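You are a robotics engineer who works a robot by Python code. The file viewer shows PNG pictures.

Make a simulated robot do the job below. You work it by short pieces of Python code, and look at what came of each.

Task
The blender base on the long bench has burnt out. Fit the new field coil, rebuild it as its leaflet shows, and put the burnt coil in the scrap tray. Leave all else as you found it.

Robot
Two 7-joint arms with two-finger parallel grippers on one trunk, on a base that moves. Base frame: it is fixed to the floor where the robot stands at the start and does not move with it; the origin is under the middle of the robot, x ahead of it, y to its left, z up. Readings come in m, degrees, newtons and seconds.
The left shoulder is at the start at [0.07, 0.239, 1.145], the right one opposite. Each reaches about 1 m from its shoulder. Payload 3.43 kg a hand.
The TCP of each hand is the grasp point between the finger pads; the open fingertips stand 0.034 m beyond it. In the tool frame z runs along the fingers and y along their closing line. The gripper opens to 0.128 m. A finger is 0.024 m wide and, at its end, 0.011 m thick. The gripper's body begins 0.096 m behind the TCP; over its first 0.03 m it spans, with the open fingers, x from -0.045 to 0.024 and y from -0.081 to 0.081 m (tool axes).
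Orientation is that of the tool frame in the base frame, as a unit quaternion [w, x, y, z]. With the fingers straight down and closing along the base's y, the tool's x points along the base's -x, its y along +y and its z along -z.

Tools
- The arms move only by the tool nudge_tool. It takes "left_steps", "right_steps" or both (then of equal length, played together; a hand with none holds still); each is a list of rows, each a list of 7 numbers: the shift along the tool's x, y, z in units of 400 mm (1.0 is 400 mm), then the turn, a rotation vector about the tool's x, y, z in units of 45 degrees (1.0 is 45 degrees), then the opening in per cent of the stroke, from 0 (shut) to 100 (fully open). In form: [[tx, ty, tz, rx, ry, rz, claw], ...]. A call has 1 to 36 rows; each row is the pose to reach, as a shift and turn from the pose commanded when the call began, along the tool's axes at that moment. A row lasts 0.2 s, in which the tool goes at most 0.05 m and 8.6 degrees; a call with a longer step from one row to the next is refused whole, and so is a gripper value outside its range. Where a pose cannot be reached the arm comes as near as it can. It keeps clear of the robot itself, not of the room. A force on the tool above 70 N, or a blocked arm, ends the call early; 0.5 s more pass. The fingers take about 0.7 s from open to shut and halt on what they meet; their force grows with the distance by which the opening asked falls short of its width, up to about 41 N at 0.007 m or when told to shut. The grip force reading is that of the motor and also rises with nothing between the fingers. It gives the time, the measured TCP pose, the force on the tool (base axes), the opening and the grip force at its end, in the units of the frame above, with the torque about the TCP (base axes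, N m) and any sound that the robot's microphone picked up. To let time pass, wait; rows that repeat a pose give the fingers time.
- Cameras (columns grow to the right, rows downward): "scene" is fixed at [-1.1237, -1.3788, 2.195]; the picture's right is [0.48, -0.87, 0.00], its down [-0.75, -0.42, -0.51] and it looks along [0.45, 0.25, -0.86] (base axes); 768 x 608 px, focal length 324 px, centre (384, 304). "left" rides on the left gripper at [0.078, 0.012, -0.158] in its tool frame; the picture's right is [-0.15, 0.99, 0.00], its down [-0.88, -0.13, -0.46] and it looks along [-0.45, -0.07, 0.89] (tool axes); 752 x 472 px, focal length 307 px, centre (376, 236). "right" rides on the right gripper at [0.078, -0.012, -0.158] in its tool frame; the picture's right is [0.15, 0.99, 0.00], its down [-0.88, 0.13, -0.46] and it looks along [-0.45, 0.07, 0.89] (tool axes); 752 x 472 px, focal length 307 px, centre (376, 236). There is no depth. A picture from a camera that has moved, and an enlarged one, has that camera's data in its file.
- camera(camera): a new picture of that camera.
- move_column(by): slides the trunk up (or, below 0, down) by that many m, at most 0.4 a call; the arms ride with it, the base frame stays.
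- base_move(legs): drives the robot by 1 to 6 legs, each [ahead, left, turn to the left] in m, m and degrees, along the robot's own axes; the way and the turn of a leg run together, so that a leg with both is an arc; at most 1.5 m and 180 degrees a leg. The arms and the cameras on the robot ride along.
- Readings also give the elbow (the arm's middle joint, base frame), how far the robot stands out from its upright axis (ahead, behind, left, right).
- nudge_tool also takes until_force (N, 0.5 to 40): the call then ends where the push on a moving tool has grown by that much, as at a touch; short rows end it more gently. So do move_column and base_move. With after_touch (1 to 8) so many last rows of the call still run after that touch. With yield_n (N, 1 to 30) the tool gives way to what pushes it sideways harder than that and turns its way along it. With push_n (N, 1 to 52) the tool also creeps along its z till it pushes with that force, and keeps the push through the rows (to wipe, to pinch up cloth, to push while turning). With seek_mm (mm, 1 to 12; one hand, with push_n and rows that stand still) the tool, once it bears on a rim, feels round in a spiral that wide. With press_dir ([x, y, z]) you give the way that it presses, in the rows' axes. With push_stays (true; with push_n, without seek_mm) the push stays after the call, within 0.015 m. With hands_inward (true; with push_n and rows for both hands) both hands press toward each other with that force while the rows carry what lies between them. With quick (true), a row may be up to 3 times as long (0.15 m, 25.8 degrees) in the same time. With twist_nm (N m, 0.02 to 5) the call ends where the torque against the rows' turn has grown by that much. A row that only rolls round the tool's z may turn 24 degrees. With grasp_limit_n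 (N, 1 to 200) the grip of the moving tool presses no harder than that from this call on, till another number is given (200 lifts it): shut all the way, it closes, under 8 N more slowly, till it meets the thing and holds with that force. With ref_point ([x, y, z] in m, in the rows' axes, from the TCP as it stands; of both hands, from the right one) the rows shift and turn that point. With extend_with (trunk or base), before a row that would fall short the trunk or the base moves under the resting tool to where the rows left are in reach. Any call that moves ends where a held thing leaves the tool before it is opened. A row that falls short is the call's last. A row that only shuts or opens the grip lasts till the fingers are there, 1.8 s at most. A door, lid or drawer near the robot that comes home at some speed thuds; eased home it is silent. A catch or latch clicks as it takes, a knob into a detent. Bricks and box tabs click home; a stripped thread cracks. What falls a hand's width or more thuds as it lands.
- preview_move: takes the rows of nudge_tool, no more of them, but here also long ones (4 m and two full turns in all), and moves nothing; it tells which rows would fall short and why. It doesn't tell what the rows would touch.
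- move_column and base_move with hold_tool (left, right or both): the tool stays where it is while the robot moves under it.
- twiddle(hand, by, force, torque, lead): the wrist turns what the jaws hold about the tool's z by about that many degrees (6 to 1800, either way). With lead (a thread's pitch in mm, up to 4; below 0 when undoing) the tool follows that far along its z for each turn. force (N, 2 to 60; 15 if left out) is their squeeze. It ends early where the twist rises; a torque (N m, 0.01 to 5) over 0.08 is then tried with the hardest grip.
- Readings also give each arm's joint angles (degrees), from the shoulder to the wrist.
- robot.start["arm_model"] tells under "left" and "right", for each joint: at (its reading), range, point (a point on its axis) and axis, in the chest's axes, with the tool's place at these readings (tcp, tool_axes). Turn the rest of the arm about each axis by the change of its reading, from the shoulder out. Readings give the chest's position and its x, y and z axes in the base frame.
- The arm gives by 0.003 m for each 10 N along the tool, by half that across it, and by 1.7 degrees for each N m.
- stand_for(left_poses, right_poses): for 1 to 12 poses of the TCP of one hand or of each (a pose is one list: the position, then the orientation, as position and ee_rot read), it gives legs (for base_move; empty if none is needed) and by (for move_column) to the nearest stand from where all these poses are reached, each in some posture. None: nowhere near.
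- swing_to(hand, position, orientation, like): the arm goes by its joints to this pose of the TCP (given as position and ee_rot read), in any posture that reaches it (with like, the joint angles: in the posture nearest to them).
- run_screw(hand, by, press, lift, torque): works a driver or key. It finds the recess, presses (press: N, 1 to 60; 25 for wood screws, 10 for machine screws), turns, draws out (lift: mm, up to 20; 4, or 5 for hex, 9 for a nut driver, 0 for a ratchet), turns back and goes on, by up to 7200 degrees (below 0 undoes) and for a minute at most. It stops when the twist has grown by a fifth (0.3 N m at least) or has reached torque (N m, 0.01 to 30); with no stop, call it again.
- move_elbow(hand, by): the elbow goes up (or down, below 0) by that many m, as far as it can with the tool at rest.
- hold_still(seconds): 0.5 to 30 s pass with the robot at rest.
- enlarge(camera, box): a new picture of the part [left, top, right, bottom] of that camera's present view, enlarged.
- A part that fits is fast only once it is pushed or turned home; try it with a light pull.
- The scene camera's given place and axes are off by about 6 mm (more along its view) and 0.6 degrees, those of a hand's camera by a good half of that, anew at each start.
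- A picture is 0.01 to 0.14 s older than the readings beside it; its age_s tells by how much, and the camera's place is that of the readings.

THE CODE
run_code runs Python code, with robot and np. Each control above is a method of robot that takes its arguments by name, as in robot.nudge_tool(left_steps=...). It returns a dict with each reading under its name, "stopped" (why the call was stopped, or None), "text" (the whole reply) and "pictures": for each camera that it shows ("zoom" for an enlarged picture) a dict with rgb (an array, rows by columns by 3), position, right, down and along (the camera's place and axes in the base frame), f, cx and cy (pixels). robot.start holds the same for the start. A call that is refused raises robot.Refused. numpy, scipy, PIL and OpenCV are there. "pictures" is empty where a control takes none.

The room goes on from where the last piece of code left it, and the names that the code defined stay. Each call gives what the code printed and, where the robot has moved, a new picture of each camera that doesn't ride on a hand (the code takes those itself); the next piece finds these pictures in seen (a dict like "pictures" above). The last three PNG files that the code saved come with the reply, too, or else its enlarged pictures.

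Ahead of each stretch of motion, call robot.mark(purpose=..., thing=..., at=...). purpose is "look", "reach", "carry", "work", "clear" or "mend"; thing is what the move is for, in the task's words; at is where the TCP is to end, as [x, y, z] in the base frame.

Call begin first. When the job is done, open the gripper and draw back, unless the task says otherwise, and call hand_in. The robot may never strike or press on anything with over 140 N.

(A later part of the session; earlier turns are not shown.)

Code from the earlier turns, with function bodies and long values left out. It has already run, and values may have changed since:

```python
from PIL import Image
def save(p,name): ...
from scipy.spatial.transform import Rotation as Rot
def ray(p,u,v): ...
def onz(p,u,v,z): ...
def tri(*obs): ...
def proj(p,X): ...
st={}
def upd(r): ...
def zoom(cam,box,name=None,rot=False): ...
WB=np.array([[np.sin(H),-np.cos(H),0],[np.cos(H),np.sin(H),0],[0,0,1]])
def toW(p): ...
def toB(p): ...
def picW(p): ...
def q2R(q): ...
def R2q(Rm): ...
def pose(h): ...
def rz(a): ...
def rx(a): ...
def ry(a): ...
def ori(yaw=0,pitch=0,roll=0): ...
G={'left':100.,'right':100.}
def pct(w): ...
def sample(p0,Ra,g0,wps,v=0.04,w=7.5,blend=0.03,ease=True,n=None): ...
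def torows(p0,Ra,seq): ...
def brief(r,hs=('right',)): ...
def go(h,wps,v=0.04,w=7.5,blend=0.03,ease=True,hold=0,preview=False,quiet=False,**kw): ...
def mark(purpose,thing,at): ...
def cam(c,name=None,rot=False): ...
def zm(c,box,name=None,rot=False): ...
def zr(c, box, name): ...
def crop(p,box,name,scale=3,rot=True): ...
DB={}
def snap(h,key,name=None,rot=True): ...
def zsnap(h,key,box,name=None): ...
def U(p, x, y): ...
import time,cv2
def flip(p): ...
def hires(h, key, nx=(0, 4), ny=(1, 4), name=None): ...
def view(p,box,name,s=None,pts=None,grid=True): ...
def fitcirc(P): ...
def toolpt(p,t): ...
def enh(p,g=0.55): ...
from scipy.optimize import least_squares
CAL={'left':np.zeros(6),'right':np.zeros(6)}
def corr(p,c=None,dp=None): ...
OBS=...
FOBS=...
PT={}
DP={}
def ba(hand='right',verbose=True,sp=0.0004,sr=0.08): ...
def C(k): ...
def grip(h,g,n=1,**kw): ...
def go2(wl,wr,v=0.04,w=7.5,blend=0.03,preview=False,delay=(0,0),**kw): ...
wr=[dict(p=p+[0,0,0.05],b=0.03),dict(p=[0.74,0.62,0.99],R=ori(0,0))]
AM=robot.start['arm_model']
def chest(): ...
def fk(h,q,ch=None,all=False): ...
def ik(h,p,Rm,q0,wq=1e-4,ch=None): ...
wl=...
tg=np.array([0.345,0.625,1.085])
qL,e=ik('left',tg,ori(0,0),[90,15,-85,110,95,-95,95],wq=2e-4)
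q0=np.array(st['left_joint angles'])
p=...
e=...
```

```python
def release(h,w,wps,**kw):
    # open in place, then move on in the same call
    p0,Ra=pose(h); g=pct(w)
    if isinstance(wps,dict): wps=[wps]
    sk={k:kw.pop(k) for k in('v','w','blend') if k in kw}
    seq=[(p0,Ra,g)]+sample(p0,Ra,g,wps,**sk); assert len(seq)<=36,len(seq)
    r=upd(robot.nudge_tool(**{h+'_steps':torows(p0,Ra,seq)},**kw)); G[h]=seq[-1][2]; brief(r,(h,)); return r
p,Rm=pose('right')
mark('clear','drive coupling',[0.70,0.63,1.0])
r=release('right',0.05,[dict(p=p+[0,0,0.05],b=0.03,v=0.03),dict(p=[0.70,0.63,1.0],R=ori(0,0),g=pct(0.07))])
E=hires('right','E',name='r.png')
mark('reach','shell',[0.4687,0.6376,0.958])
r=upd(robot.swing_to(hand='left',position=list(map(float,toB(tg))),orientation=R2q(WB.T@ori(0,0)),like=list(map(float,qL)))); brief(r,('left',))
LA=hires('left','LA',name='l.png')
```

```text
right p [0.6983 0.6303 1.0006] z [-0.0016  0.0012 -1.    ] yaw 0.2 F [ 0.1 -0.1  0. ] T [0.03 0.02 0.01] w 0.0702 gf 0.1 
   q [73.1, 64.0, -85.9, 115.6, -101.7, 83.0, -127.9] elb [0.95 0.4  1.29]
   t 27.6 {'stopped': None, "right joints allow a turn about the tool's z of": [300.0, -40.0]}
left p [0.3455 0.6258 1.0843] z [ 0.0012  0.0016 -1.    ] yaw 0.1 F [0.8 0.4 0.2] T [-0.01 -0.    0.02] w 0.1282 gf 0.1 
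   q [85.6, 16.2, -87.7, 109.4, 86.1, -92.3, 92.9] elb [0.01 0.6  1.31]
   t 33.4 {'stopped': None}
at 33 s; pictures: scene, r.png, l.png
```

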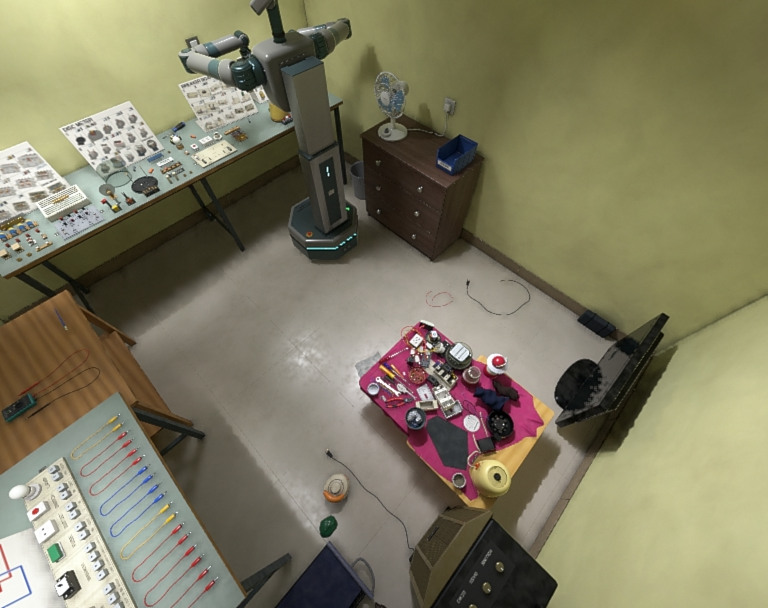

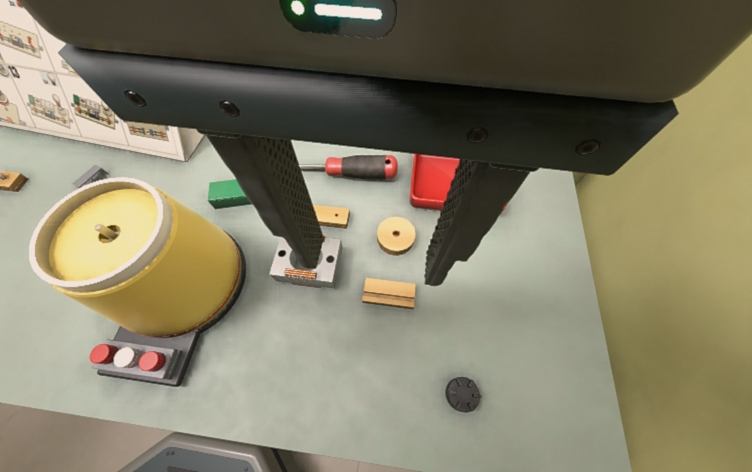

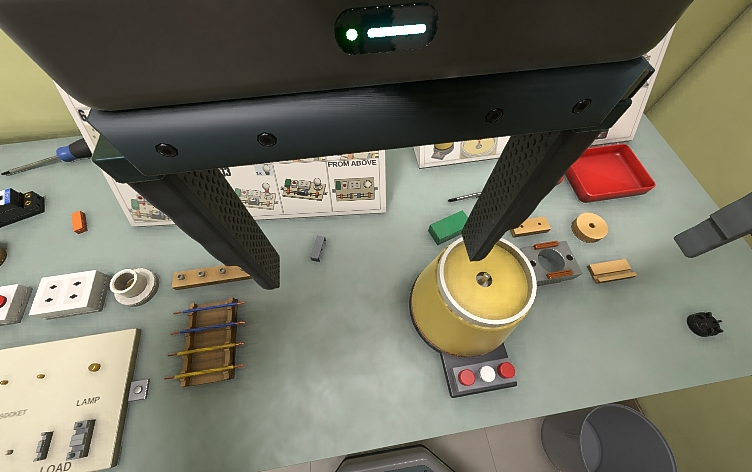

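```python
from scipy import ndimage as ndi
def projN(p,X):
    d=np.asarray(X,float)-p['position']; z=d@p['along']
    return np.stack([p['cx']+p['f']*(d@p['right'])/z,p['cy']+p['f']*(d@p['down'])/z],-1)
def samp(p,X):
    uv=projN(p,X).astype(np.float32)
    return cv2.remap(p['rgb'],uv[...,0]-0.5,uv[...,1]-0.5,cv2.INTER_CUBIC).astype(float)
def ortho(p,c,z,half,name=None,N=600,marks=(),gam=1.0):
    xs=np.linspace(-half,half,N); X=np.stack(np.broadcast_arrays(c[0]+xs[None,:],c[1]-xs[:,None],z),-1)
    im=np.ascontiguousarray((255*(np.clip(samp(p,X),0,255)/255)**gam).astype(np.uint8))
    px=lambda u,n:(int(round((u-c[0]+half)/(2*half)*(N-1))),int(round((c[1]+half-n)/(2*half)*(N-1))))
    step=0.01 if half<0.06 else 0.02 if half<0.13 else 0.05
    if half<0.02: step=0.005
    for k in range(int(np.ceil((c[0]-half)/step)),int((c[0]+half)/step)+1):
        x=px(k*step,0)[0]; cv2.line(im,(x,0),(x,8),(255,0,255),1); cv2.putText(im,'%.0f'%(k*step*1000),(x-12,20),0,0.4,(255,0,255),1)
    for k in range(int(np.ceil((c[1]-half)/step)),int((c[1]+half)/step)+1):
        y=px(0,k*step)[1]; cv2.line(im,(0,y),(8,y),(255,0,255),1); cv2.putText(im,'%.0f'%(k*step*1000),(10,y+4),0,0.4,(255,0,255),1)
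    for m in marks:
        cv2.drawMarker(im,px(m[0],m[1]),(0,255,0),cv2.MARKER_CROSS,8,1)
        if len(m)>2: cv2.circle(im,px(m[0],m[1]),int(round(m[2]/(2*half)*N)),(0,255,0),1)
    if name: Image.fromarray(im).save(name)
    return im
def findcirc(p,X,r,search=0.003,rtol=0.08,arc=(0,360)):
    # horizontal circle of about radius r near X; returns centre on that plane, radius, score
    ang=np.radians(np.linspace(arc[0],arc[1],48,endpoint=False)); D=np.c_[np.cos(ang),np.sin(ang),0*ang]
    res=max(0.00008,r/150); half=r*1.3+search+0.001; N=int(2*half/res)|1; xs=(np.arange(N)-N//2)*res
    im=samp(p,np.stack(np.broadcast_arrays(X[0]+xs[None,:],X[1]+xs[:,None],X[2]),-1))
    im=np.sqrt(np.clip(im,0,255)); s=0.00018/res
    gx=ndi.gaussian_filter(im,(s,s,0),order=(0,1,0));gy=ndi.gaussian_filter(im,(s,s,0),order=(1,0,0))
    def score(cx,cy,rr):
        ix=(np.asarray(cx)[...,None]+np.asarray(rr)[...,None]*D[:,0])/res+N//2; iy=(np.asarray(cy)[...,None]+np.asarray(rr)[...,None]*D[:,1])/res+N//2
        g=np.stack([ndi.map_coordinates(gx[...,k],[iy,ix],order=1)*D[:,0]+ndi.map_coordinates(gy[...,k],[iy,ix],order=1)*D[:,1] for k in range(3)],-1)
        return np.sqrt(np.linalg.norm(g,axis=-1)).mean(-1)
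    g=np.arange(-search,search+1e-9,0.0002); rs=r*(1+np.linspace(-rtol,rtol,7))
    cx,cy,rr=np.meshgrid(g,g,rs,indexing='ij'); sc=score(cx,cy,rr); i=np.unravel_index(sc.argmax(),sc.shape); b=np.array([cx[i],cy[i],rr[i]])
    for stp in(0.00008,0.00003):
        g=np.arange(-3,4)*stp; cx,cy,rr=np.meshgrid(b[0]+g,b[1]+g,b[2]+g,indexing='ij'); sc=score(cx,cy,rr); i=np.unravel_index(sc.argmax(),sc.shape); b=np.array([cx[i],cy[i],rr[i]])
    return np.array([X[0]+b[0],X[1]+b[1],X[2]]),b[2],float(sc.max())
RAD=dict(s1=0.0025,s2=0.0025,c1=0.0052,c2=0.0052,d=0.0215,k1=0.0105,k2=0.0105,k3=0.0105)
def auto(k,names,search=0.003,show=None):
    p=C(k); ims=[]
    for n in names:
        X,rr,sc=findcirc(p,PT[n],RAD[n],search,rtol=0.12)
        uv=proj(p,X); OBS[n]=[o for o in OBS.get(n,[]) if o[0]!=k]+[(k,*uv)]
        print(k,n,((X-PT[n])[:2]*1e3).round(2),'r %.2f'%(rr*1e3),'sc %.2f'%sc)
        ims.append(ortho(p,X,X[2],RAD[n]*1.6+0.002,N=200,marks=[(X[0],X[1],rr)]))
    return ims
def sheet(rows,name):
    W=max(len(r) for r in rows); Image.fromarray(np.vstack([np.hstack(r+[np.zeros_like(r[0])]*(W-len(r))) for r in rows])).save(name)
rows=[auto('A',list(RAD)),auto('B',list(RAD)),auto('E',['s2','c1','c2','d','k1','k2','k3'])+[],auto('LA',['s1','s2','c2','d','k1','k2','k3'],0.005),auto('C0',['k1','k2','k3'])+auto('C1',['k1','k2','k3'])]
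sheet(rows,'z1.png')
view(enh(LA),[950,850,2050,1250],'z2.png',1,[proj(LA,toolpt(LA,[x,y,0.034])) for x in(-0.012,0.012) for y in(-0.064,0.064)])
```

```text
A s1 [ 0.08 -0.15] r 2.33 sc 1.03
A s2 [ 0.12 -0.11] r 2.35 sc 1.01
A c1 [ 0.08 -0.15] r 4.94 sc 1.23
A c2 [0.08 0.  ] r 4.94 sc 1.16
A d [ 0.18 -0.05] r 24.11 sc 1.06
A k1 [ 0.01 -0.25] r 9.00 sc 0.86
A k2 [-0.14  0.07] r 8.91 sc 0.86
A k3 [-0.1  -0.22] r 9.03 sc 0.85
B s1 [ 0.   -0.12] r 2.30 sc 1.13
B s2 [ 0.03 -0.08] r 2.27 sc 1.15
B c1 [-0.08 -0.23] r 4.81 sc 1.13
B c2 [0.03 0.  ] r 4.83 sc 1.06
B d [0.11 0.06] r 24.11 sc 1.02
B k1 [ 0.18 -0.21] r 8.94 sc 0.97
B k2 [-0.04 -0.04] r 8.91 sc 0.89
B k3 [0.23 0.01] r 9.00 sc 0.91
E s2 [-2.4   0.49] r 2.23 sc 1.16
E c1 [-2.23  0.23] r 4.78 sc 1.24
E c2 [-2.4   0.52] r 4.86 sc 1.16
E d [-2.37  0.65] r 24.13 sc 1.07
E k1 [-3.13 -0.03] r 8.91 sc 0.83
E k2 [-2.96  0.16] r 8.97 sc 1.00
E k3 [-3.33  0.2 ] r 9.00 sc 0.76
LA s1 [-4.09  0.15] r 2.33 sc 1.33
LA s2 [-4.57  0.12] r 2.30 sc 1.32
LA c2 [-4.77  1.15] r 4.75 sc 1.20
LA d [-5.33  0.09] r 23.83 sc 1.03
LA k1 [-2.07  3.4 ] r 8.94 sc 0.89
LA k2 [-2.67  3.49] r 8.91 sc 1.01
LA k3 [-2.27  3.41] r 8.94 sc 0.93
C0 k1 [-0.53 -0.85] r 8.97 sc 0.99
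C0 k2 [-0.72 -0.62] r 8.91 sc 0.89
C0 k3 [-0.4  -0.53] r 9.03 sc 0.94
C1 k1 [ 0.19 -0.48] r 9.00 sc 0.99
C1 k2 [ 0.13 -0.24] r 8.97 sc 0.89
C1 k3 [ 0.53 -0.19] r 9.05 sc 0.94
z2.png origin (950, 850) scale 1
at 33 s; pictures: z1.png, z2.png
```

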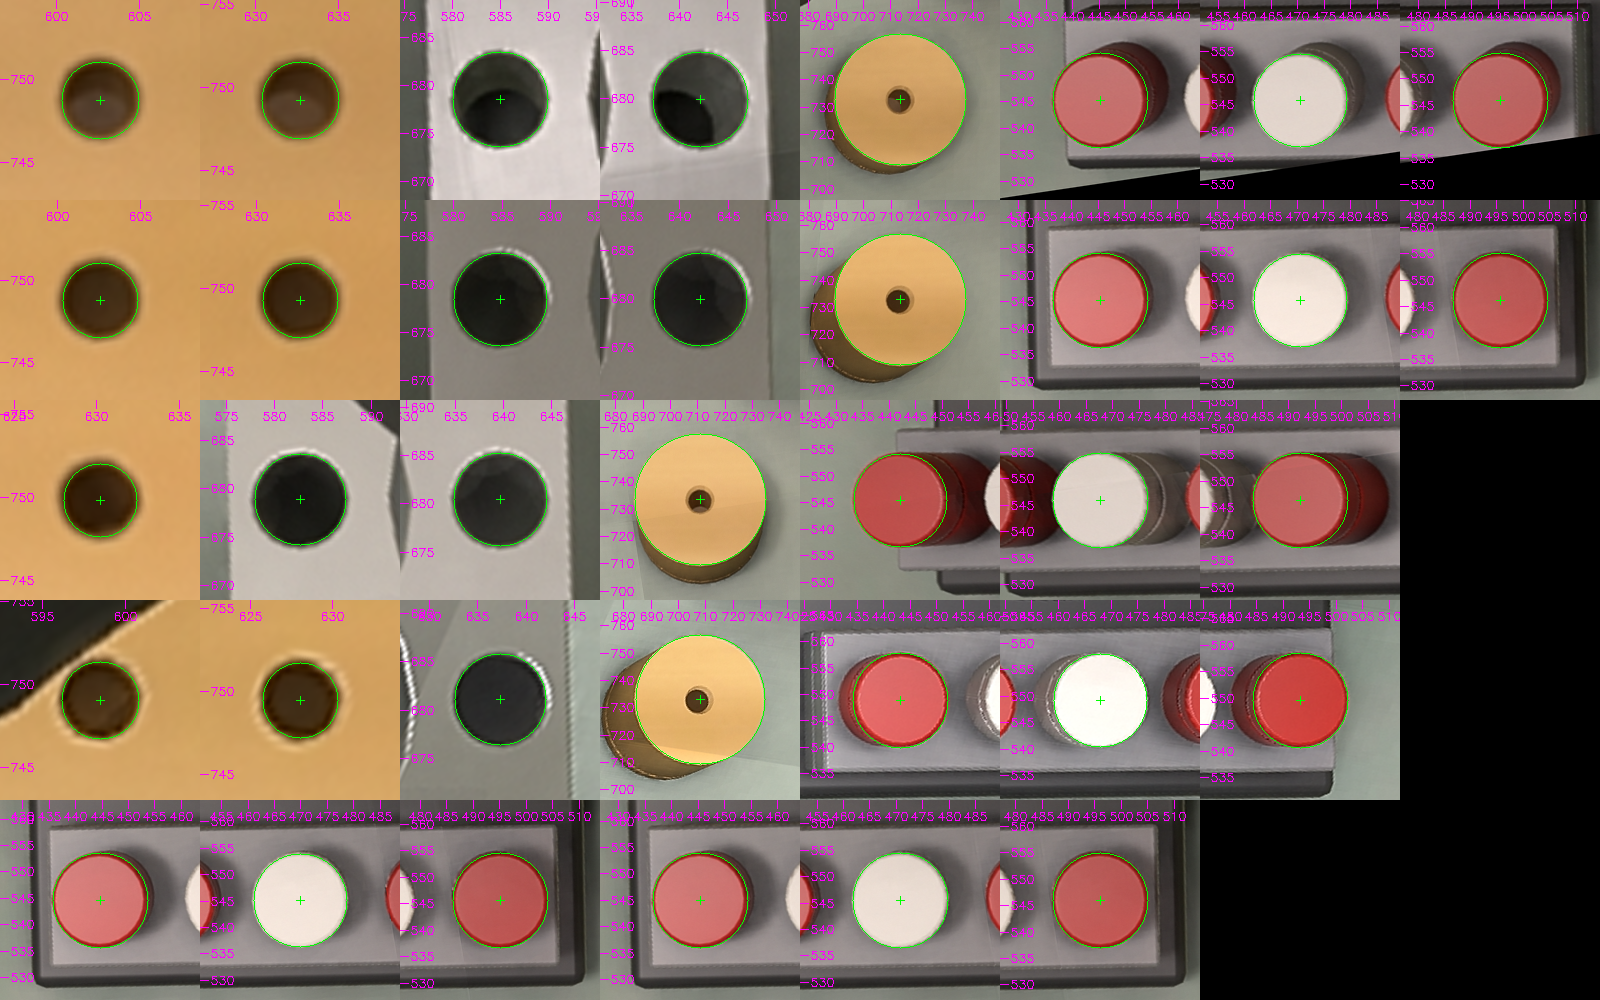

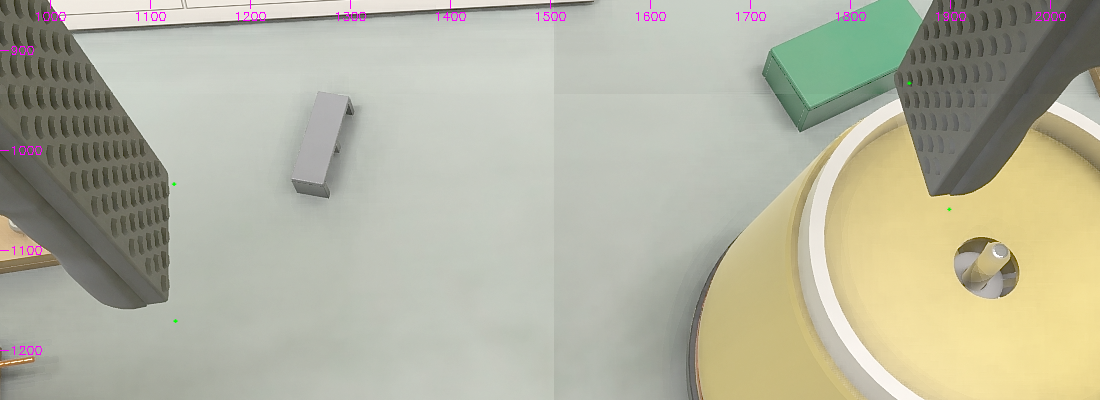

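```python
RAD.update(s1=0.0023,s2=0.0023,c1=0.0049,c2=0.0049,d=0.0241,k1=0.009,k2=0.009,k3=0.009)
FOBS+=[('LA',1,-1,1880,1045,0.1282),('LA',1,1,1118,1151,0.1282),('LA',-1,-1,1845,926,0.1282),('LA',-1,1,1118,1024,0.1282)]
def ba(verbose=True,sp=0.0007,sr=0.12,only=None):
    obs={n:v for n,v in OBS.items() if len(v)>1}
    names=list(obs); grp=lambda k:DB[k].get('grp',k)
    views=sorted({grp(o[0]) for v in obs.values() for o in v}); keys=sorted({o[0] for v in obs.values() for o in v})
    X0=np.concatenate([PT[n] if n in PT else tri(*[(C(k),u,v) for k,u,v in obs[n]])[0] for n in names])
    hi={'left':0,'right':1}; nv=len(views)
    byk={k:(np.array([i for i,n in enumerate(names) for o in obs[n] if o[0]==k]),np.array([o[1:3] for n in names for o in obs[n] if o[0]==k])) for k in keys}
    def res(x):
        c=x[:12].reshape(2,6);fg=x[12:15];dp=x[15:15+6*nv].reshape(-1,6);X=x[15+6*nv:].reshape(-1,3);o=[]
        for k in keys:
            cm=corr(DB[k],c[hi[DB[k]['hand']]],dp[views.index(grp(k))]); o.append(((projN(cm,X[byk[k][0]])-byk[k][1])/0.7).ravel())
        for k,sx,sy,u,v,w in FOBS:
            o.append((proj(corr(DB[k],c[hi[DB[k]['hand']]]),toolpt(DB[k],[sx*(0.012+fg[0]),sy*(w/2+fg[1]),0.034+fg[2]]))-[u,v])/1.5)
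        o+=[(c[:,:3]/0.002).ravel(),(c[:,3:]/np.radians(0.25)).ravel(),fg/[0.001,0.001,0.0005],(dp[:,:3]/sp).ravel(),(dp[:,3:]/np.radians(sr)).ravel()]
        return np.concatenate(o)
    x0=np.r_[CAL['left'],CAL['right'],np.zeros(3),np.concatenate([DP.get(v,np.zeros(6)) for v in views]),X0]
    s=least_squares(res,x0,x_scale=1e-3,loss='soft_l1',f_scale=2,max_nfev=30)
    x=s.x; CAL['left']=x[:6].copy();CAL['right']=x[6:12].copy()
    sd=np.sqrt(np.diag(np.linalg.pinv(s.jac.T@s.jac)))
    for v,d in zip(views,x[15:15+6*nv].reshape(-1,6)): DP[v]=d
    for n,P in zip(names,x[15+6*nv:].reshape(-1,3)): PT[n]=P
    for h,i in hi.items(): print(h,'cal mm',(x[6*i:6*i+3]*1e3).round(2),'deg',np.degrees(x[6*i+3:6*i+6]).round(2),'sd',(sd[6*i:6*i+3]*1e3).round(2),np.degrees(sd[6*i+3:6*i+6]).round(2))
    print('finger',(x[12:15]*1e3).round(2),'rms %.2f max %.1f'%(np.sqrt(np.mean(s.fun**2)),np.abs(s.fun).max()))
    if verbose:
        for v in views:
            if only is None or v in only: print(' ',v,(DP[v][:3]*1e3).round(2),np.degrees(DP[v][3:]).round(2))
        for n in names:
            if only is None or n in only: print(' ',n,PT[n])
OBS['shaft']=[('LA',1950.5,1100.5)]
view(E,[250,780,600,1080],'z1.png',2)
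ba()
```

```text
z1.png origin (250, 780) scale 2
left cal mm [ 3.82 -1.31 -2.5 ] deg [ 0.11 -0.04 -0.14] sd [0.82 0.68 1.33] [0.16 0.18 0.1 ]
right cal mm [-0.16 -1.6   2.81] deg [0.09 0.13 0.02] sd [0.85 0.54 1.61] [0.13 0.16 0.11]
finger [-0.55  0.19 -0.01] rms 0.89 max 6.2
  A [-0.6  -0.17  0.  ] [-0.06  0.04  0.03]
  B [-0.18 -0.24  0.31] [ 0.03  0.02 -0.02]
  C0 [0.4  0.34 0.15] [ 0.01 -0.02 -0.01]
  C1 [-0.33  0.   -0.18] [ 0.01  0.02 -0.03]
  E [ 0.62 -0.29 -0.06] [-0.03 -0.05 -0.01]
  LA [-0.35 -0.08  0.16] [0.04 0.   0.02]
  a [ 0.47  0.46 -0.38] [0.03 0.   0.06]
  s1 [0.6018 0.748  0.8108]
  s2 [0.6317 0.7485 0.811 ]
  c1 [0.5843 0.6781 0.8291]
  c2 [0.6411 0.6795 0.8291]
  d [0.7118 0.7318 0.8145]
  cp [0.4686 0.6378 0.9358]
  k1 [0.4453 0.5458 0.8399]
  k2 [0.4704 0.5462 0.8403]
  k3 [0.4953 0.5467 0.8402]
  g1 [0.6828 0.6709 0.8069]
  g2 [0.7433 0.6439 0.8088]
  cc1 [0.5764 0.7046 0.8286]
  cc2 [0.6478 0.7064 0.8289]
at 33 s; pictures: z1.png
```

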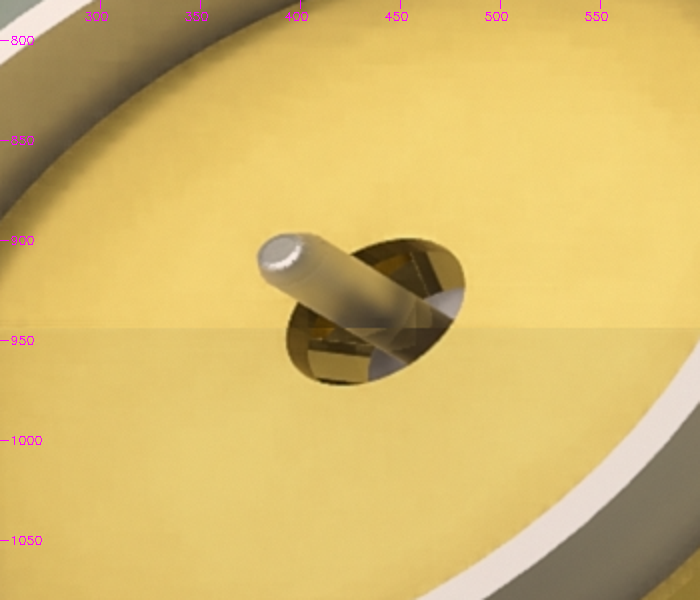

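```python
print('shaft',tri((C('LA'),1950.5,1100.5),(C('E'),390.5,907.5)))
for k in('LA','E','A','B'):
    for z in(0.932,0.936):
        print(k,z,findcirc(C(k),np.array([0.4686,0.6378,z]),0.0512,0.003,0.02))
for k in('LA','E'):
    for z in(0.920,0.924):
        print(k,z,findcirc(C(k),np.array([0.4686,0.6378,z]),0.008,0.003,0.1))
```

```text
shaft (array([0.4686, 0.6383, 0.9332]), [0.000377498577814739, 0.000377498577815161])
LA 0.932 (array([0.4691, 0.6386, 0.932 ]), np.float64(0.051070000000000004), 1.5951453164221077)
LA 0.936 (array([0.4674, 0.6373, 0.936 ]), np.float64(0.05040733333333334), 1.5906783134400009)
E 0.932 (array([0.4682, 0.6382, 0.932 ]), np.float64(0.05088866666666667), 1.6549747194076054)
E 0.936 (array([0.4719, 0.6368, 0.936 ]), np.float64(0.05026733333333334), 1.0822405709963867)
A 0.932 (array([0.4684, 0.6381, 0.932 ]), np.float64(0.05104), 1.595849329636143)
A 0.936 (array([0.4701, 0.6379, 0.936 ]), np.float64(0.050336), 1.5946701319744958)
B 0.932 (array([0.4687, 0.6383, 0.932 ]), np.float64(0.051070000000000004), 1.3972869029140211)
B 0.936 (array([0.4689, 0.6369, 0.936 ]), np.float64(0.050126000000000004), 1.3922711724800265)
LA 0.92 (array([0.469 , 0.6385, 0.92  ]), np.float64(0.00893), 1.1889304372180272)
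LA 0.924 (array([0.4674, 0.6374, 0.924 ]), np.float64(0.008830000000000001), 1.191095690801405)
E 0.92 (array([0.4682, 0.6382, 0.92  ]), np.float64(0.00888), 1.0283133126305612)
E 0.924 (array([0.4715, 0.6358, 0.924 ]), np.float64(0.007653333333333333), 0.6232920494710497)
at 33 s; pictures: none, as the robot has not moved
```

```python
CX=np.array([0.4686,0.6383])
mark('reach','shell',[*CX,0.957])
r=go('left',[dict(p=[*CX,1.02],R=ori(0,0),b=0.03),dict(p=[*CX,0.957],v=0.025,g=pct(0.120))])
LB=hires('left','LB',nx=(1,4),ny=(1,4))
r=grip('left',0)
P_shell=pose('left')
mark('work','shell',[*CX,0.967])
r=go('left',dict(p=P_shell[0]+[0,0,0.010]),v=0.004,until_force=22)
LC=hires('left','LC',nx=(1,3),ny=(2,4),name='l.png')
E2=hires('right','E2',nx=(0,2),ny=(1,4),name='r.png')
```

```text
left p [0.4678 0.637  0.9567] z [-0.0064 -0.0052 -1.    ] yaw -0.1 F [ 0.3 -0.   0.1] T [0.01 0.   0.01] w 0.1201 gf 0.1 
   q [75.6, -0.7, -95.1, 87.7, 75.8, -84.9, 89.4] elb [0.13 0.6  1.23]
   t 35.8 {'stopped': None, "left joints allow a turn about the tool's z of": [260.0, -100.0]}
left p [0.4667 0.6375 0.9573] z [-0.004 -0.002 -1.   ] yaw -0.2 F [1.7 1.  0. ] T [ 0.03 -0.03  0.02] w 0.103 gf 41.3 
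   q [75.6, -0.5, -95.0, 88.0, 75.6, -84.8, 89.6] elb [0.13 0.6  1.24]
   t 36.7 {'stopped': None, 'left_mean force': [0.86, 0.3, 0.56], 'right_mean force': [0.07, -0.12, -0.31], "left joints allow a turn about the tool's z of": [260.0, -100.0]}
left p [0.4674 0.636  0.9667] z [-0.004 -0.002 -1.   ] yaw -0.2 F [-0.5  0.7 -1.8] T [0.01 0.03 0.03] w 0.103 gf 40.7 
   q [76.3, -0.6, -94.4, 88.5, 76.3, -85.6, 89.9] elb [0.13 0.6  1.24]
   t 38.0 {'stopped': None, "left joints allow a turn about the tool's z of": [260.0, -100.0], 'heard': 'pop'}
at 38 s; pictures: scene, l.png, r.png
```

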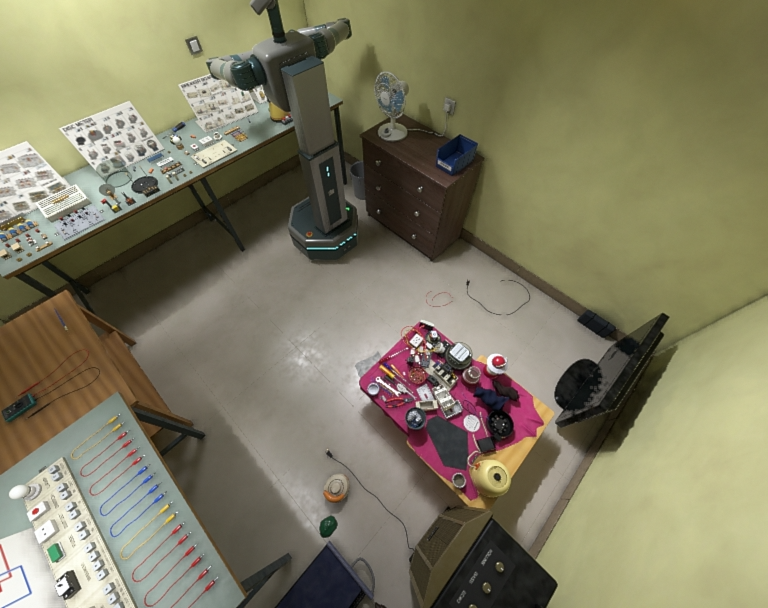

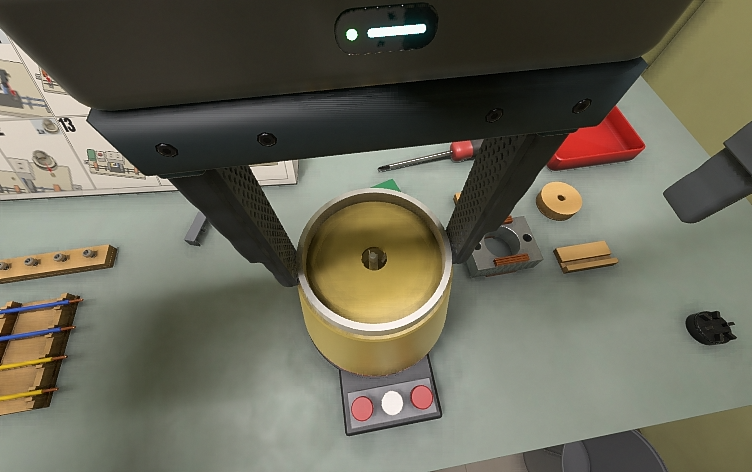

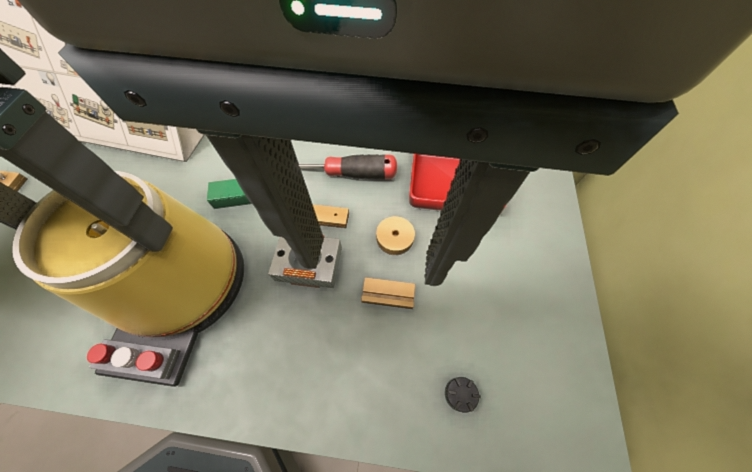

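```python
p,Rm=pose('left')
SH=np.array([0.275,0.612])
mark('carry','shell',[*SH,0.948])
r=go('left',[dict(p=[p[0],p[1],1.125],v=0.03,b=0.025),dict(p=[*SH,1.115],b=0.06),dict(p=[*SH,0.963],v=0.035)])
r=go('left',dict(p=[*SH,0.935]),v=0.004,until_force=3.5)
P_shell_bench=pose('left')
LD=hires('left','LD',name='l.png')
E3=hires('right','E3',nx=(0,3),ny=(1,4),name='r.png')
```

```text
left p [0.2761 0.613  0.9644] z [-0.0056 -0.0008 -1.    ] yaw -0.2 F [-0.6  0.7 -1.2] T [-0.02 -0.02  0.02] w 0.103 gf 41.1 
   q [74.2, 25.4, -93.5, 113.4, 72.6, -86.5, 88.7] elb [-0.06  0.57  1.23]
   t 41.7 {'stopped': None, "left joints allow a turn about the tool's z of": [260.0, -90.0]}
left p [0.2742 0.6129 0.9431] z [-0.0028 -0.0004 -1.    ] yaw -0.2 F [-0.4  0.2  0. ] T [0.07 0.06 0.02] w 0.103 gf 40.9 
   q [72.3, 25.3, -94.3, 112.2, 70.5, -85.3, 88.0] elb [-0.06  0.57  1.22]
   t 43.8 {'stopped': "stopped in row 8 (left hand): the force on the tool changed by as much as was asked; the commanded pose now lies on the row's line, as far along as the tool got", "left joints allow a turn about the tool's z of": [260.0, -100.0], 'stopped in row 8 (left hand)': "the force on the tool changed by as much as was asked; the commanded pose now lies on the row's line, as far along as the tool got"}
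at 44 s; pictures: scene, l.png, r.png
```

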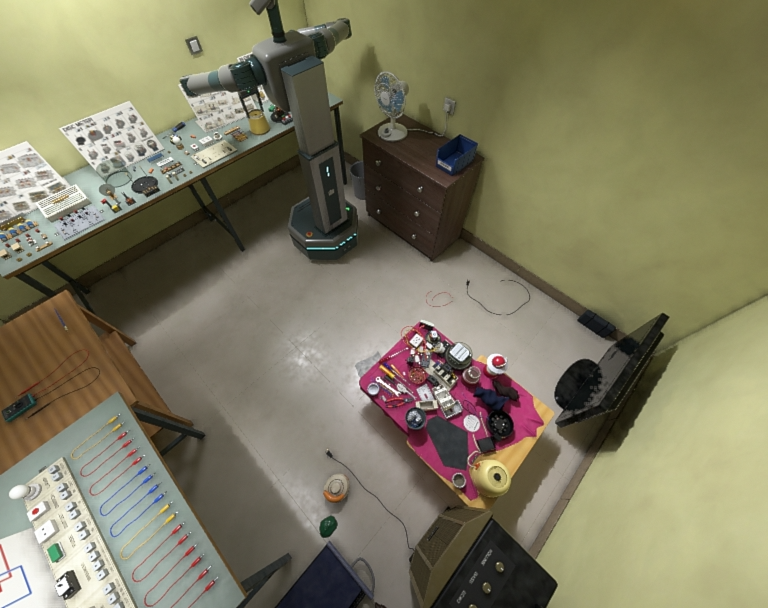

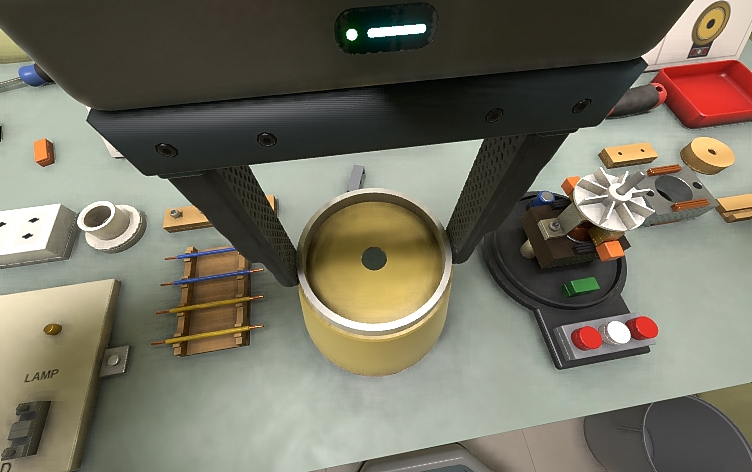

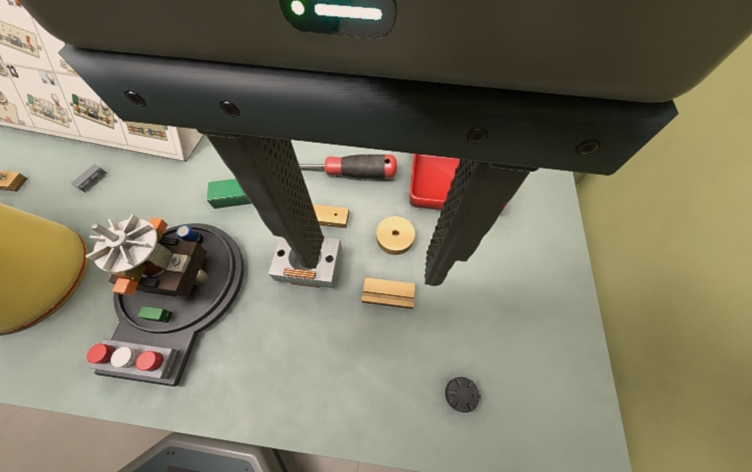

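```python
view(enh(LD,0.75),[1900,600,2700,1350],'z1.png',1.3)
view(enh(E3,0.75),[300,780,1000,1400],'z2.png',1.5)
rows=[auto('LD',['s1','s2','d','c2'],0.003),auto('E3',['s2','c1','c2','d']),auto('LB',['d','c2','k1','k2','k3'])]
for i in '123': PT['m'+i]=PT['k'+i].copy(); RAD['m'+i]=0.009
rows+=[auto('LD',['m1','m2','m3'],0.004)+auto('E3',['m1','m2','m3'],0.004)]
sheet(rows,'z3.png')
ba(only=['LD','E3','LB','m1','m2','m3','k1','k2','k3'])
```

```text
z1.png origin (1900, 600) scale 1.3
z2.png origin (300, 780) scale 1.5
LD s1 [-0.03  0.09] r 2.34 sc 1.31
LD s2 [-0.12  0.05] r 2.30 sc 1.32
LD d [0.07 0.11] r 23.97 sc 1.21
LD c2 [0.17 0.05] r 4.75 sc 1.11
E3 s2 [ 0.97 -0.12] r 2.21 sc 1.17
E3 c1 [ 0.85 -0.23] r 4.75 sc 1.25
E3 c2 [ 0.97 -0.23] r 4.85 sc 1.16
E3 d [ 1.23 -0.13] r 23.97 sc 1.12
LB d [0.4  0.61] r 23.91 sc 1.17
LB c2 [0.48 0.63] r 4.82 sc 1.13
LB k1 [0.2  0.28] r 9.00 sc 1.13
LB k2 [0.05 0.16] r 8.85 sc 0.97
LB k3 [0.28 0.2 ] r 8.23 sc 1.09
LD m1 [-0.92 -0.2 ] r 9.00 sc 0.86
LD m2 [-1.   -0.15] r 9.00 sc 1.14
LD m3 [-0.59 -0.15] r 8.84 sc 0.97
E3 m1 [-1.07 -0.52] r 8.83 sc 0.83
E3 m2 [-0.85 -0.45] r 8.95 sc 1.04
E3 m3 [-1.   -0.48] r 8.23 sc 0.91
left cal mm [ 3.84 -1.3  -2.47] deg [ 0.11 -0.04 -0.13] sd [0.79 0.6  1.31] [0.14 0.17 0.09]
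right cal mm [-0.13 -1.54  2.65] deg [0.11 0.13 0.03] sd [0.81 0.49 1.46] [0.12 0.15 0.09]
finger [-0.55  0.19 -0.01] rms 0.80 max 6.3
  E3 [-0.52  0.26 -0.23] [0.   0.04 0.  ]
  LB [ 0.01 -0.24 -0.28] [-0.01  0.01 -0.03]
  LD [ 0.07  0.02 -0.01] [0.01 0.01 0.  ]
  k1 [0.4454 0.5457 0.8398]
  k2 [0.4704 0.5461 0.8401]
  k3 [0.4955 0.5466 0.84  ]
  m1 [0.4441 0.5455 0.8404]
  m2 [0.4691 0.546  0.8406]
  m3 [0.4941 0.5465 0.8408]
at 44 s; pictures: z1.png, z2.png, z3.png
```

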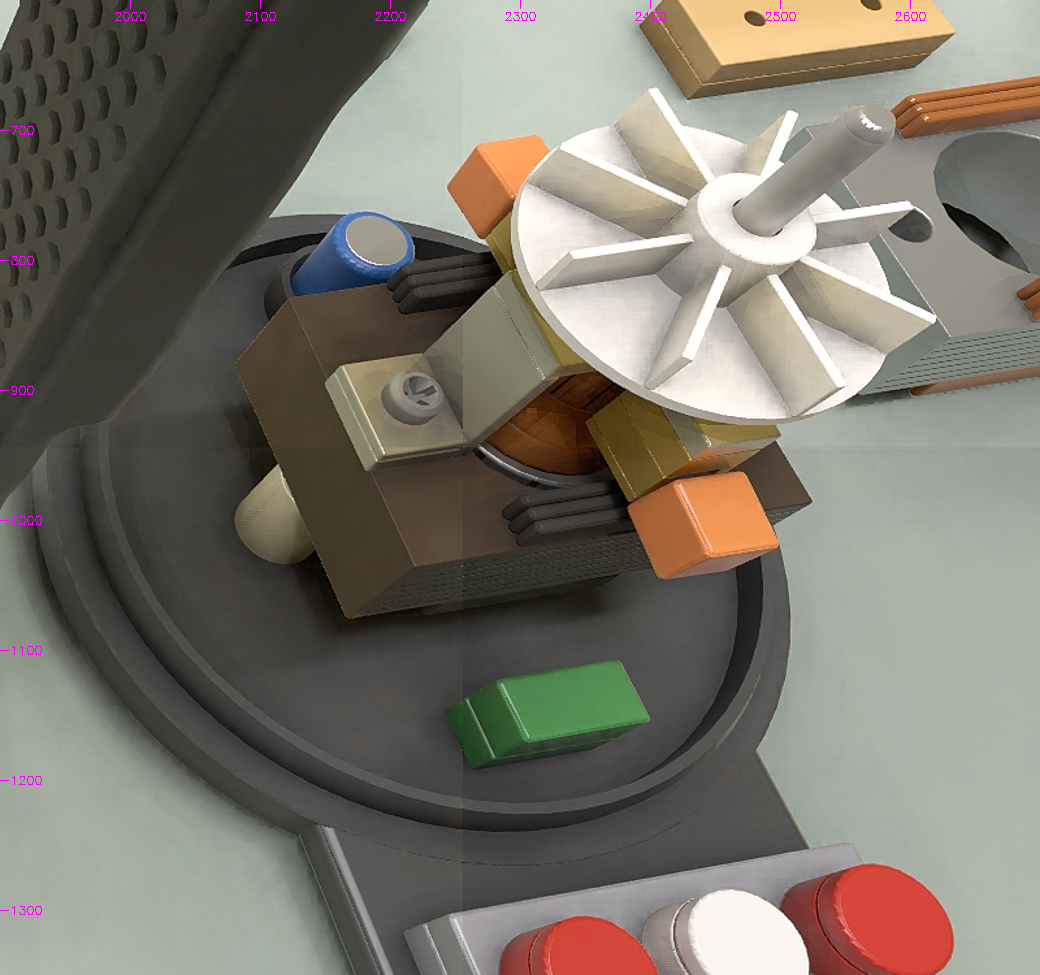

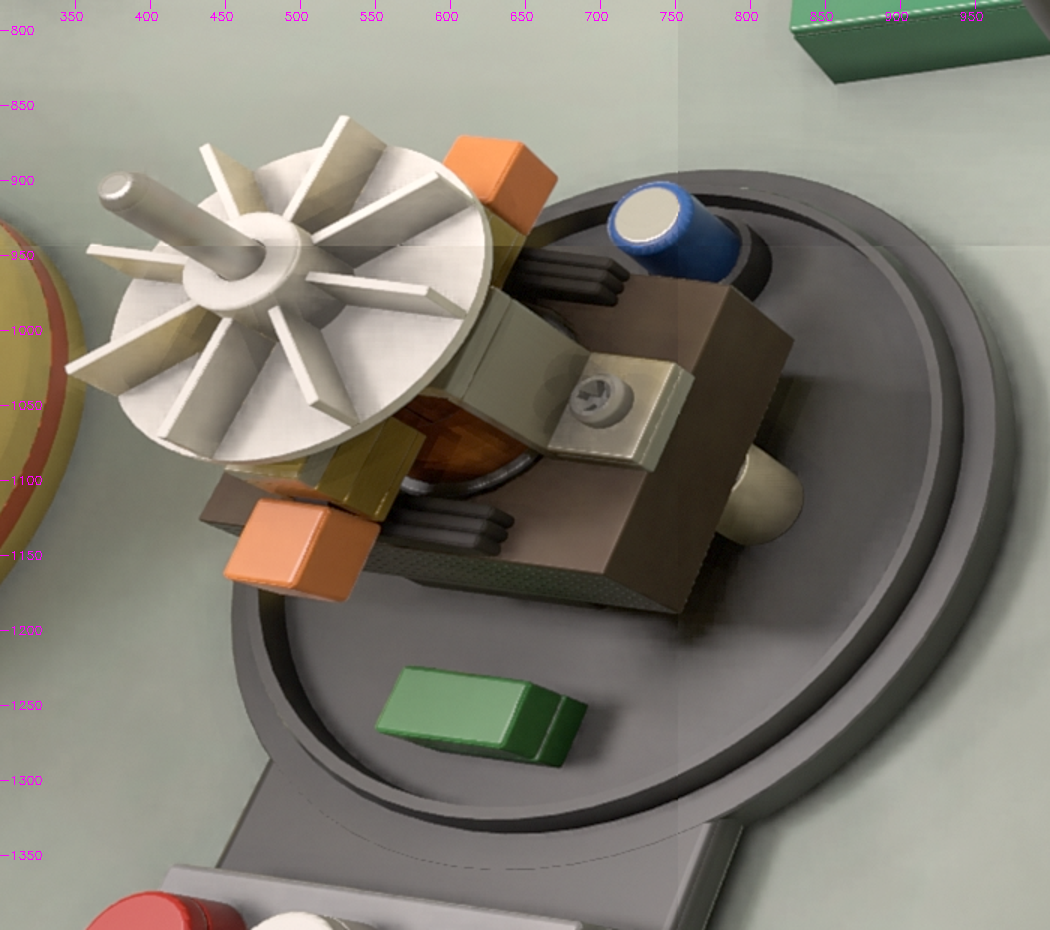

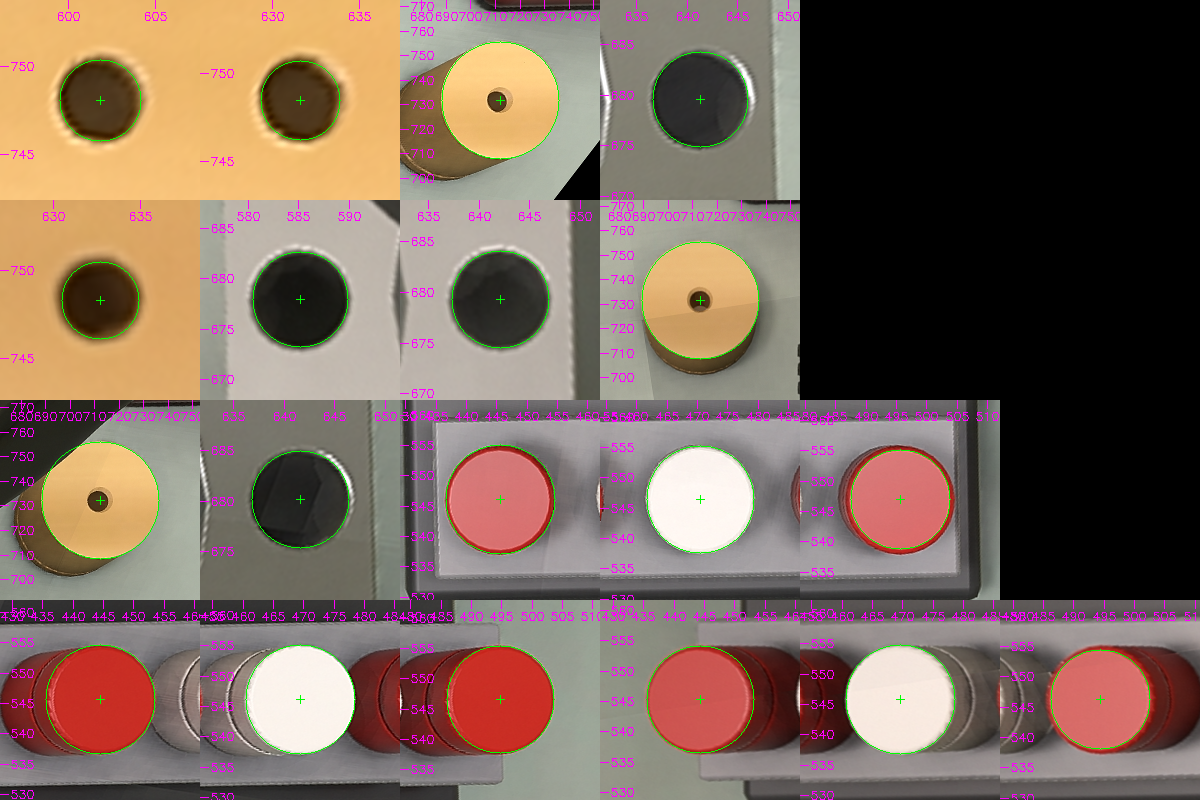

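```python
l=lambda x,y:(C('LD'),1900+x/1.3,600+y/1.3); e=lambda x,y:(C('E3'),300+x/1.5,780+y/1.5)
for n,o in dict(shaft=(l(869,122),e(116,189)),hub=(l(757,217),e(242,261)),fb_bl=(l(674,479),e(262,499)),fb_br=(l(744,472),e(331,508)),fb_fr=(l(778,545),e(297,589)),fb_fl=(l(708,558),e(225,578)),rb_bl=(l(478,144),e(461,135)),rb_br=(l(538,135),e(523,142)),coil_fl=(l(415,566),e(200,518)),green=(l(527,741),e(376,731)),cap=(l(377,240),e(647,214))).items():
    print(n,tri(*o))
def onu(p,x,y,u):
    o,d=ray(p,x,y); return o+d*(u-o[0])/d[0]
def onn(p,x,y,n):
    o,d=ray(p,x,y); return o+d*(n-o[1])/d[1]
for z in(0.898,0.900,0.902,0.904):
    print(z,[findcirc(C(k),np.array([0.4673,0.6383,z]),0.031,0.002,0.06) for k in('LD','E3')])
print('capbottom',onu(*l(665,577),0.4615),onu(*l(628,504),0.4615))
print('coilbottom',onu(*l(350,617),0.432))
for z in(0.860,0.862,0.864,0.866): print(z,onz(*l(420,390),z),onz(*e(594,397),z))
for z in(0.855,0.857,0.859): print(z,onz(*l(343,366),z),onz(*l(380,459),z),onz(*e(673,363),z),onz(*e(637,457),z))
```

```text
shaft (array([0.4667, 0.6383, 0.9326]), [0.00011144336424478782, 0.00011144336424488902])
hub (array([0.4674, 0.6384, 0.9106]), [0.00012283633379161574, 0.00012283633379178244])
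fb_bl (array([0.4619, 0.611 , 0.8803]), [0.00024278179837679243, 0.00024278179837679815])
fb_br (array([0.4733, 0.6109, 0.8802]), [8.85478745299016e-05, 8.854787453015361e-05])
fb_fr (array([0.4735, 0.5986, 0.8788]), [0.000261398973650817, 0.00026139897365090543])
fb_fl (array([0.4618, 0.5983, 0.8789]), [5.23443466232731e-05, 5.234434662330936e-05])
rb_bl (array([0.4603, 0.6776, 0.8792]), [2.0492260441941023e-05, 2.049226044212235e-05])
rb_br (array([0.4716, 0.6779, 0.8792]), [4.334466590164822e-06, 4.334466590051686e-06])
coil_fl (array([0.4321, 0.6109, 0.8571]), [0.00010058986167930469, 0.00010058986167938973])
green (array([0.457 , 0.5851, 0.8292]), [0.00014288895411837012, 0.00014288895411845867])
cap (array([0.4665, 0.6851, 0.838 ]), [5.7451227849639305e-05, 5.7451227849711845e-05])
0.898 [(array([0.4682, 0.6368, 0.898 ]), np.float64(0.028839999999999998), 0.7882048281886568), (array([0.468 , 0.6401, 0.898 ]), np.float64(0.02898), 0.7516783105490425)]
0.9 [(array([0.4666, 0.6383, 0.9   ]), np.float64(0.02933), 0.7392150660975251), (array([0.4689, 0.64  , 0.9   ]), np.float64(0.02887), 0.6628403166451396)]
0.902 [(array([0.4653, 0.6386, 0.902 ]), np.float64(0.03054), 0.679265881705048), (array([0.4683, 0.6366, 0.902 ]), np.float64(0.030430000000000002), 0.6125901158060211)]
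0.904 [(array([0.4666, 0.6393, 0.904 ]), np.float64(0.032), 0.5998112374248793), (array([0.4685, 0.6391, 0.904 ]), np.float64(0.031), 0.5691632452283998)]
capbottom [0.4615 0.5991 0.8699] [0.4615 0.6118 0.8701]
coilbottom [0.432  0.6104 0.8345]
0.86 [0.4445 0.6412 0.86  ] [0.4901 0.6408 0.86  ]
0.862 [0.443  0.6403 0.862 ] [0.4917 0.6402 0.862 ]
0.864 [0.4415 0.6394 0.864 ] [0.4932 0.6396 0.864 ]
0.866 [0.44   0.6385 0.866 ] [0.4947 0.639  0.866 ]
0.855 [0.4366 0.6502 0.855 ] [0.4357 0.6314 0.855 ] [0.4973 0.6505 0.855 ] [0.4986 0.6328 0.855 ]
0.857 [0.4352 0.6492 0.857 ] [0.4343 0.6306 0.857 ] [0.4987 0.6498 0.857 ] [0.5001 0.6323 0.857 ]
0.859 [0.4338 0.6482 0.859 ] [0.4329 0.6298 0.859 ] [0.5002 0.6492 0.859 ] [0.5015 0.6318 0.859 ]
at 44 s; pictures: none, as the robot has not moved
```

```python
CX=np.array([0.4673,0.6383])
a=ortho(C('LD'),CX,0.909,0.04,N=500,marks=[(*CX,0.029)]);b=ortho(C('E3'),CX,0.909,0.04,N=500,marks=[(*CX,0.029)])
sheet([[a,b]],'z1.png')
for o in[(l(655,90),e(205,146)),(l(793,113),e(345,118)),(l(910,205),e(437,174)),(l(934,317),e(431,289)),(l(842,384),e(313,404)),(l(687,360),e(161,436)),(l(568,255),e(68,370)),(l(563,146),e(89,248))]:
    X,er=tri(*o); d=X[:2]-CX; print(X,np.round(er,4),np.degrees(np.arctan2(d[1],d[0])).round(1),np.hypot(*d).round(4))
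```

```text
[0.4566 0.6557 0.9167] [0.0024 0.0024] 121.6 0.0205
[0.478  0.6567 0.9162] [0.004 0.004] 59.9 0.0212
[0.4937 0.6466 0.9115] [0.0087 0.0087] 17.5 0.0277
[0.4946 0.6314 0.9038] [0.0086 0.0086] -14.2 0.0281
[0.479  0.619  0.8979] [0.0029 0.0029] -58.9 0.0226
[0.4565 0.6182 0.8981] [0.0043 0.0043] -118.3 0.0228
[0.4405 0.6292 0.9045] [0.0092 0.0092] -161.3 0.0282
[0.4411 0.6444 0.9125] [0.0079 0.0079] 166.9 0.0269
at 44 s; pictures: z1.png
```

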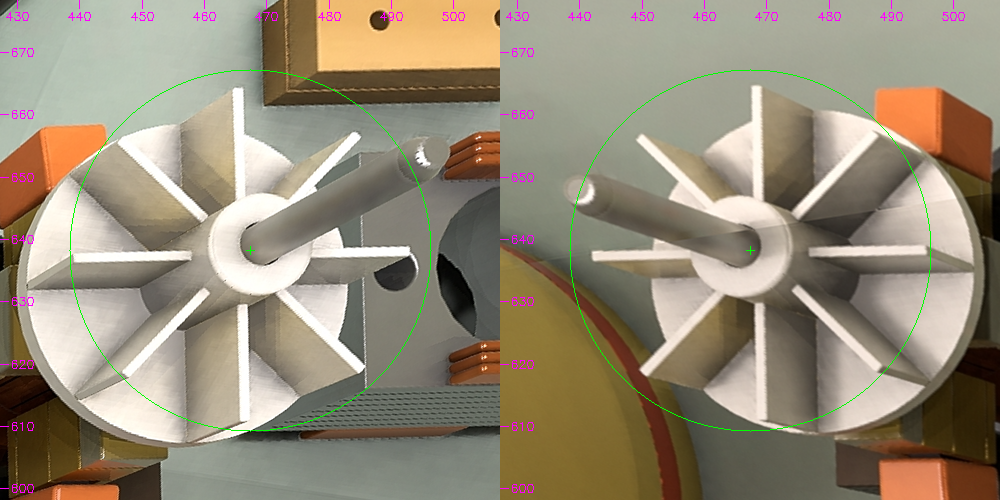

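```python
YAW=1.15
mark('reach','fan',[*CX,0.9335])
r=go('right',[dict(p=[0.52,CX[1],1.0],b=0.04),dict(p=[*CX,0.975],R=ori(YAW,0),g=pct(0.074),v=0.03)])
F=hires('right','F',nx=(1,4),ny=(1,4),name='r.png')
view(enh(F,0.8),[1150,800,1850,1500],'z1.png',1.3)
def keys(k,ref='m'):
    p=C(k); o=[findcirc(p,PT[ref+i],0.009,0.004,0.02) for i in '123']; P=np.array([x[0] for x in o])
    yaw=np.degrees(np.arctan2(P[2,1]-P[0,1],P[2,0]-P[0,0])); m=P.mean(0)
    c=m[:2]+0.0923*np.array([-np.sin(np.radians(yaw)),np.cos(np.radians(yaw))])
    print(k,'keys',m,'span %.4f yaw %.2f'%(np.linalg.norm(P[2]-P[0]),yaw),'centre',c,[round(x[2],2) for x in o]); return c,yaw
keys('F'); print(findcirc(C('F'),np.array([*CX,0.9106]),0.0075,0.003,0.1), findcirc(C('F'),np.array([*CX,0.8998]),0.0275,0.003,0.04))
```

```text
right p [0.4675 0.6374 0.976 ] z [ 0.0008  0.0044 -1.    ] yaw 1.0 F [-0.  -0.2 -0.7] T [ 0.02 -0.01  0.  ] w 0.0739 gf 0.0 
   q [72.1, 35.0, -87.8, 114.3, -107.1, 88.7, -101.6] elb [0.79 0.54 1.23]
   t 45.9 {'stopped': None, "right joints allow a turn about the tool's z of": [280.0, -70.0]}
z1.png origin (1150, 800) scale 1.3
F keys [0.4685 0.5455 0.8406] span 0.0498 yaw 1.09 centre [0.4667 0.6378] [0.98, 0.94, 0.94]
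(array([0.4668, 0.6374, 0.9106]), np.float64(0.008), 0.6634604652054991) (array([0.467 , 0.6369, 0.8998]), np.float64(0.02689666666666667), 1.3166244365918203)
at 46 s; pictures: scene, r.png, z1.png
```

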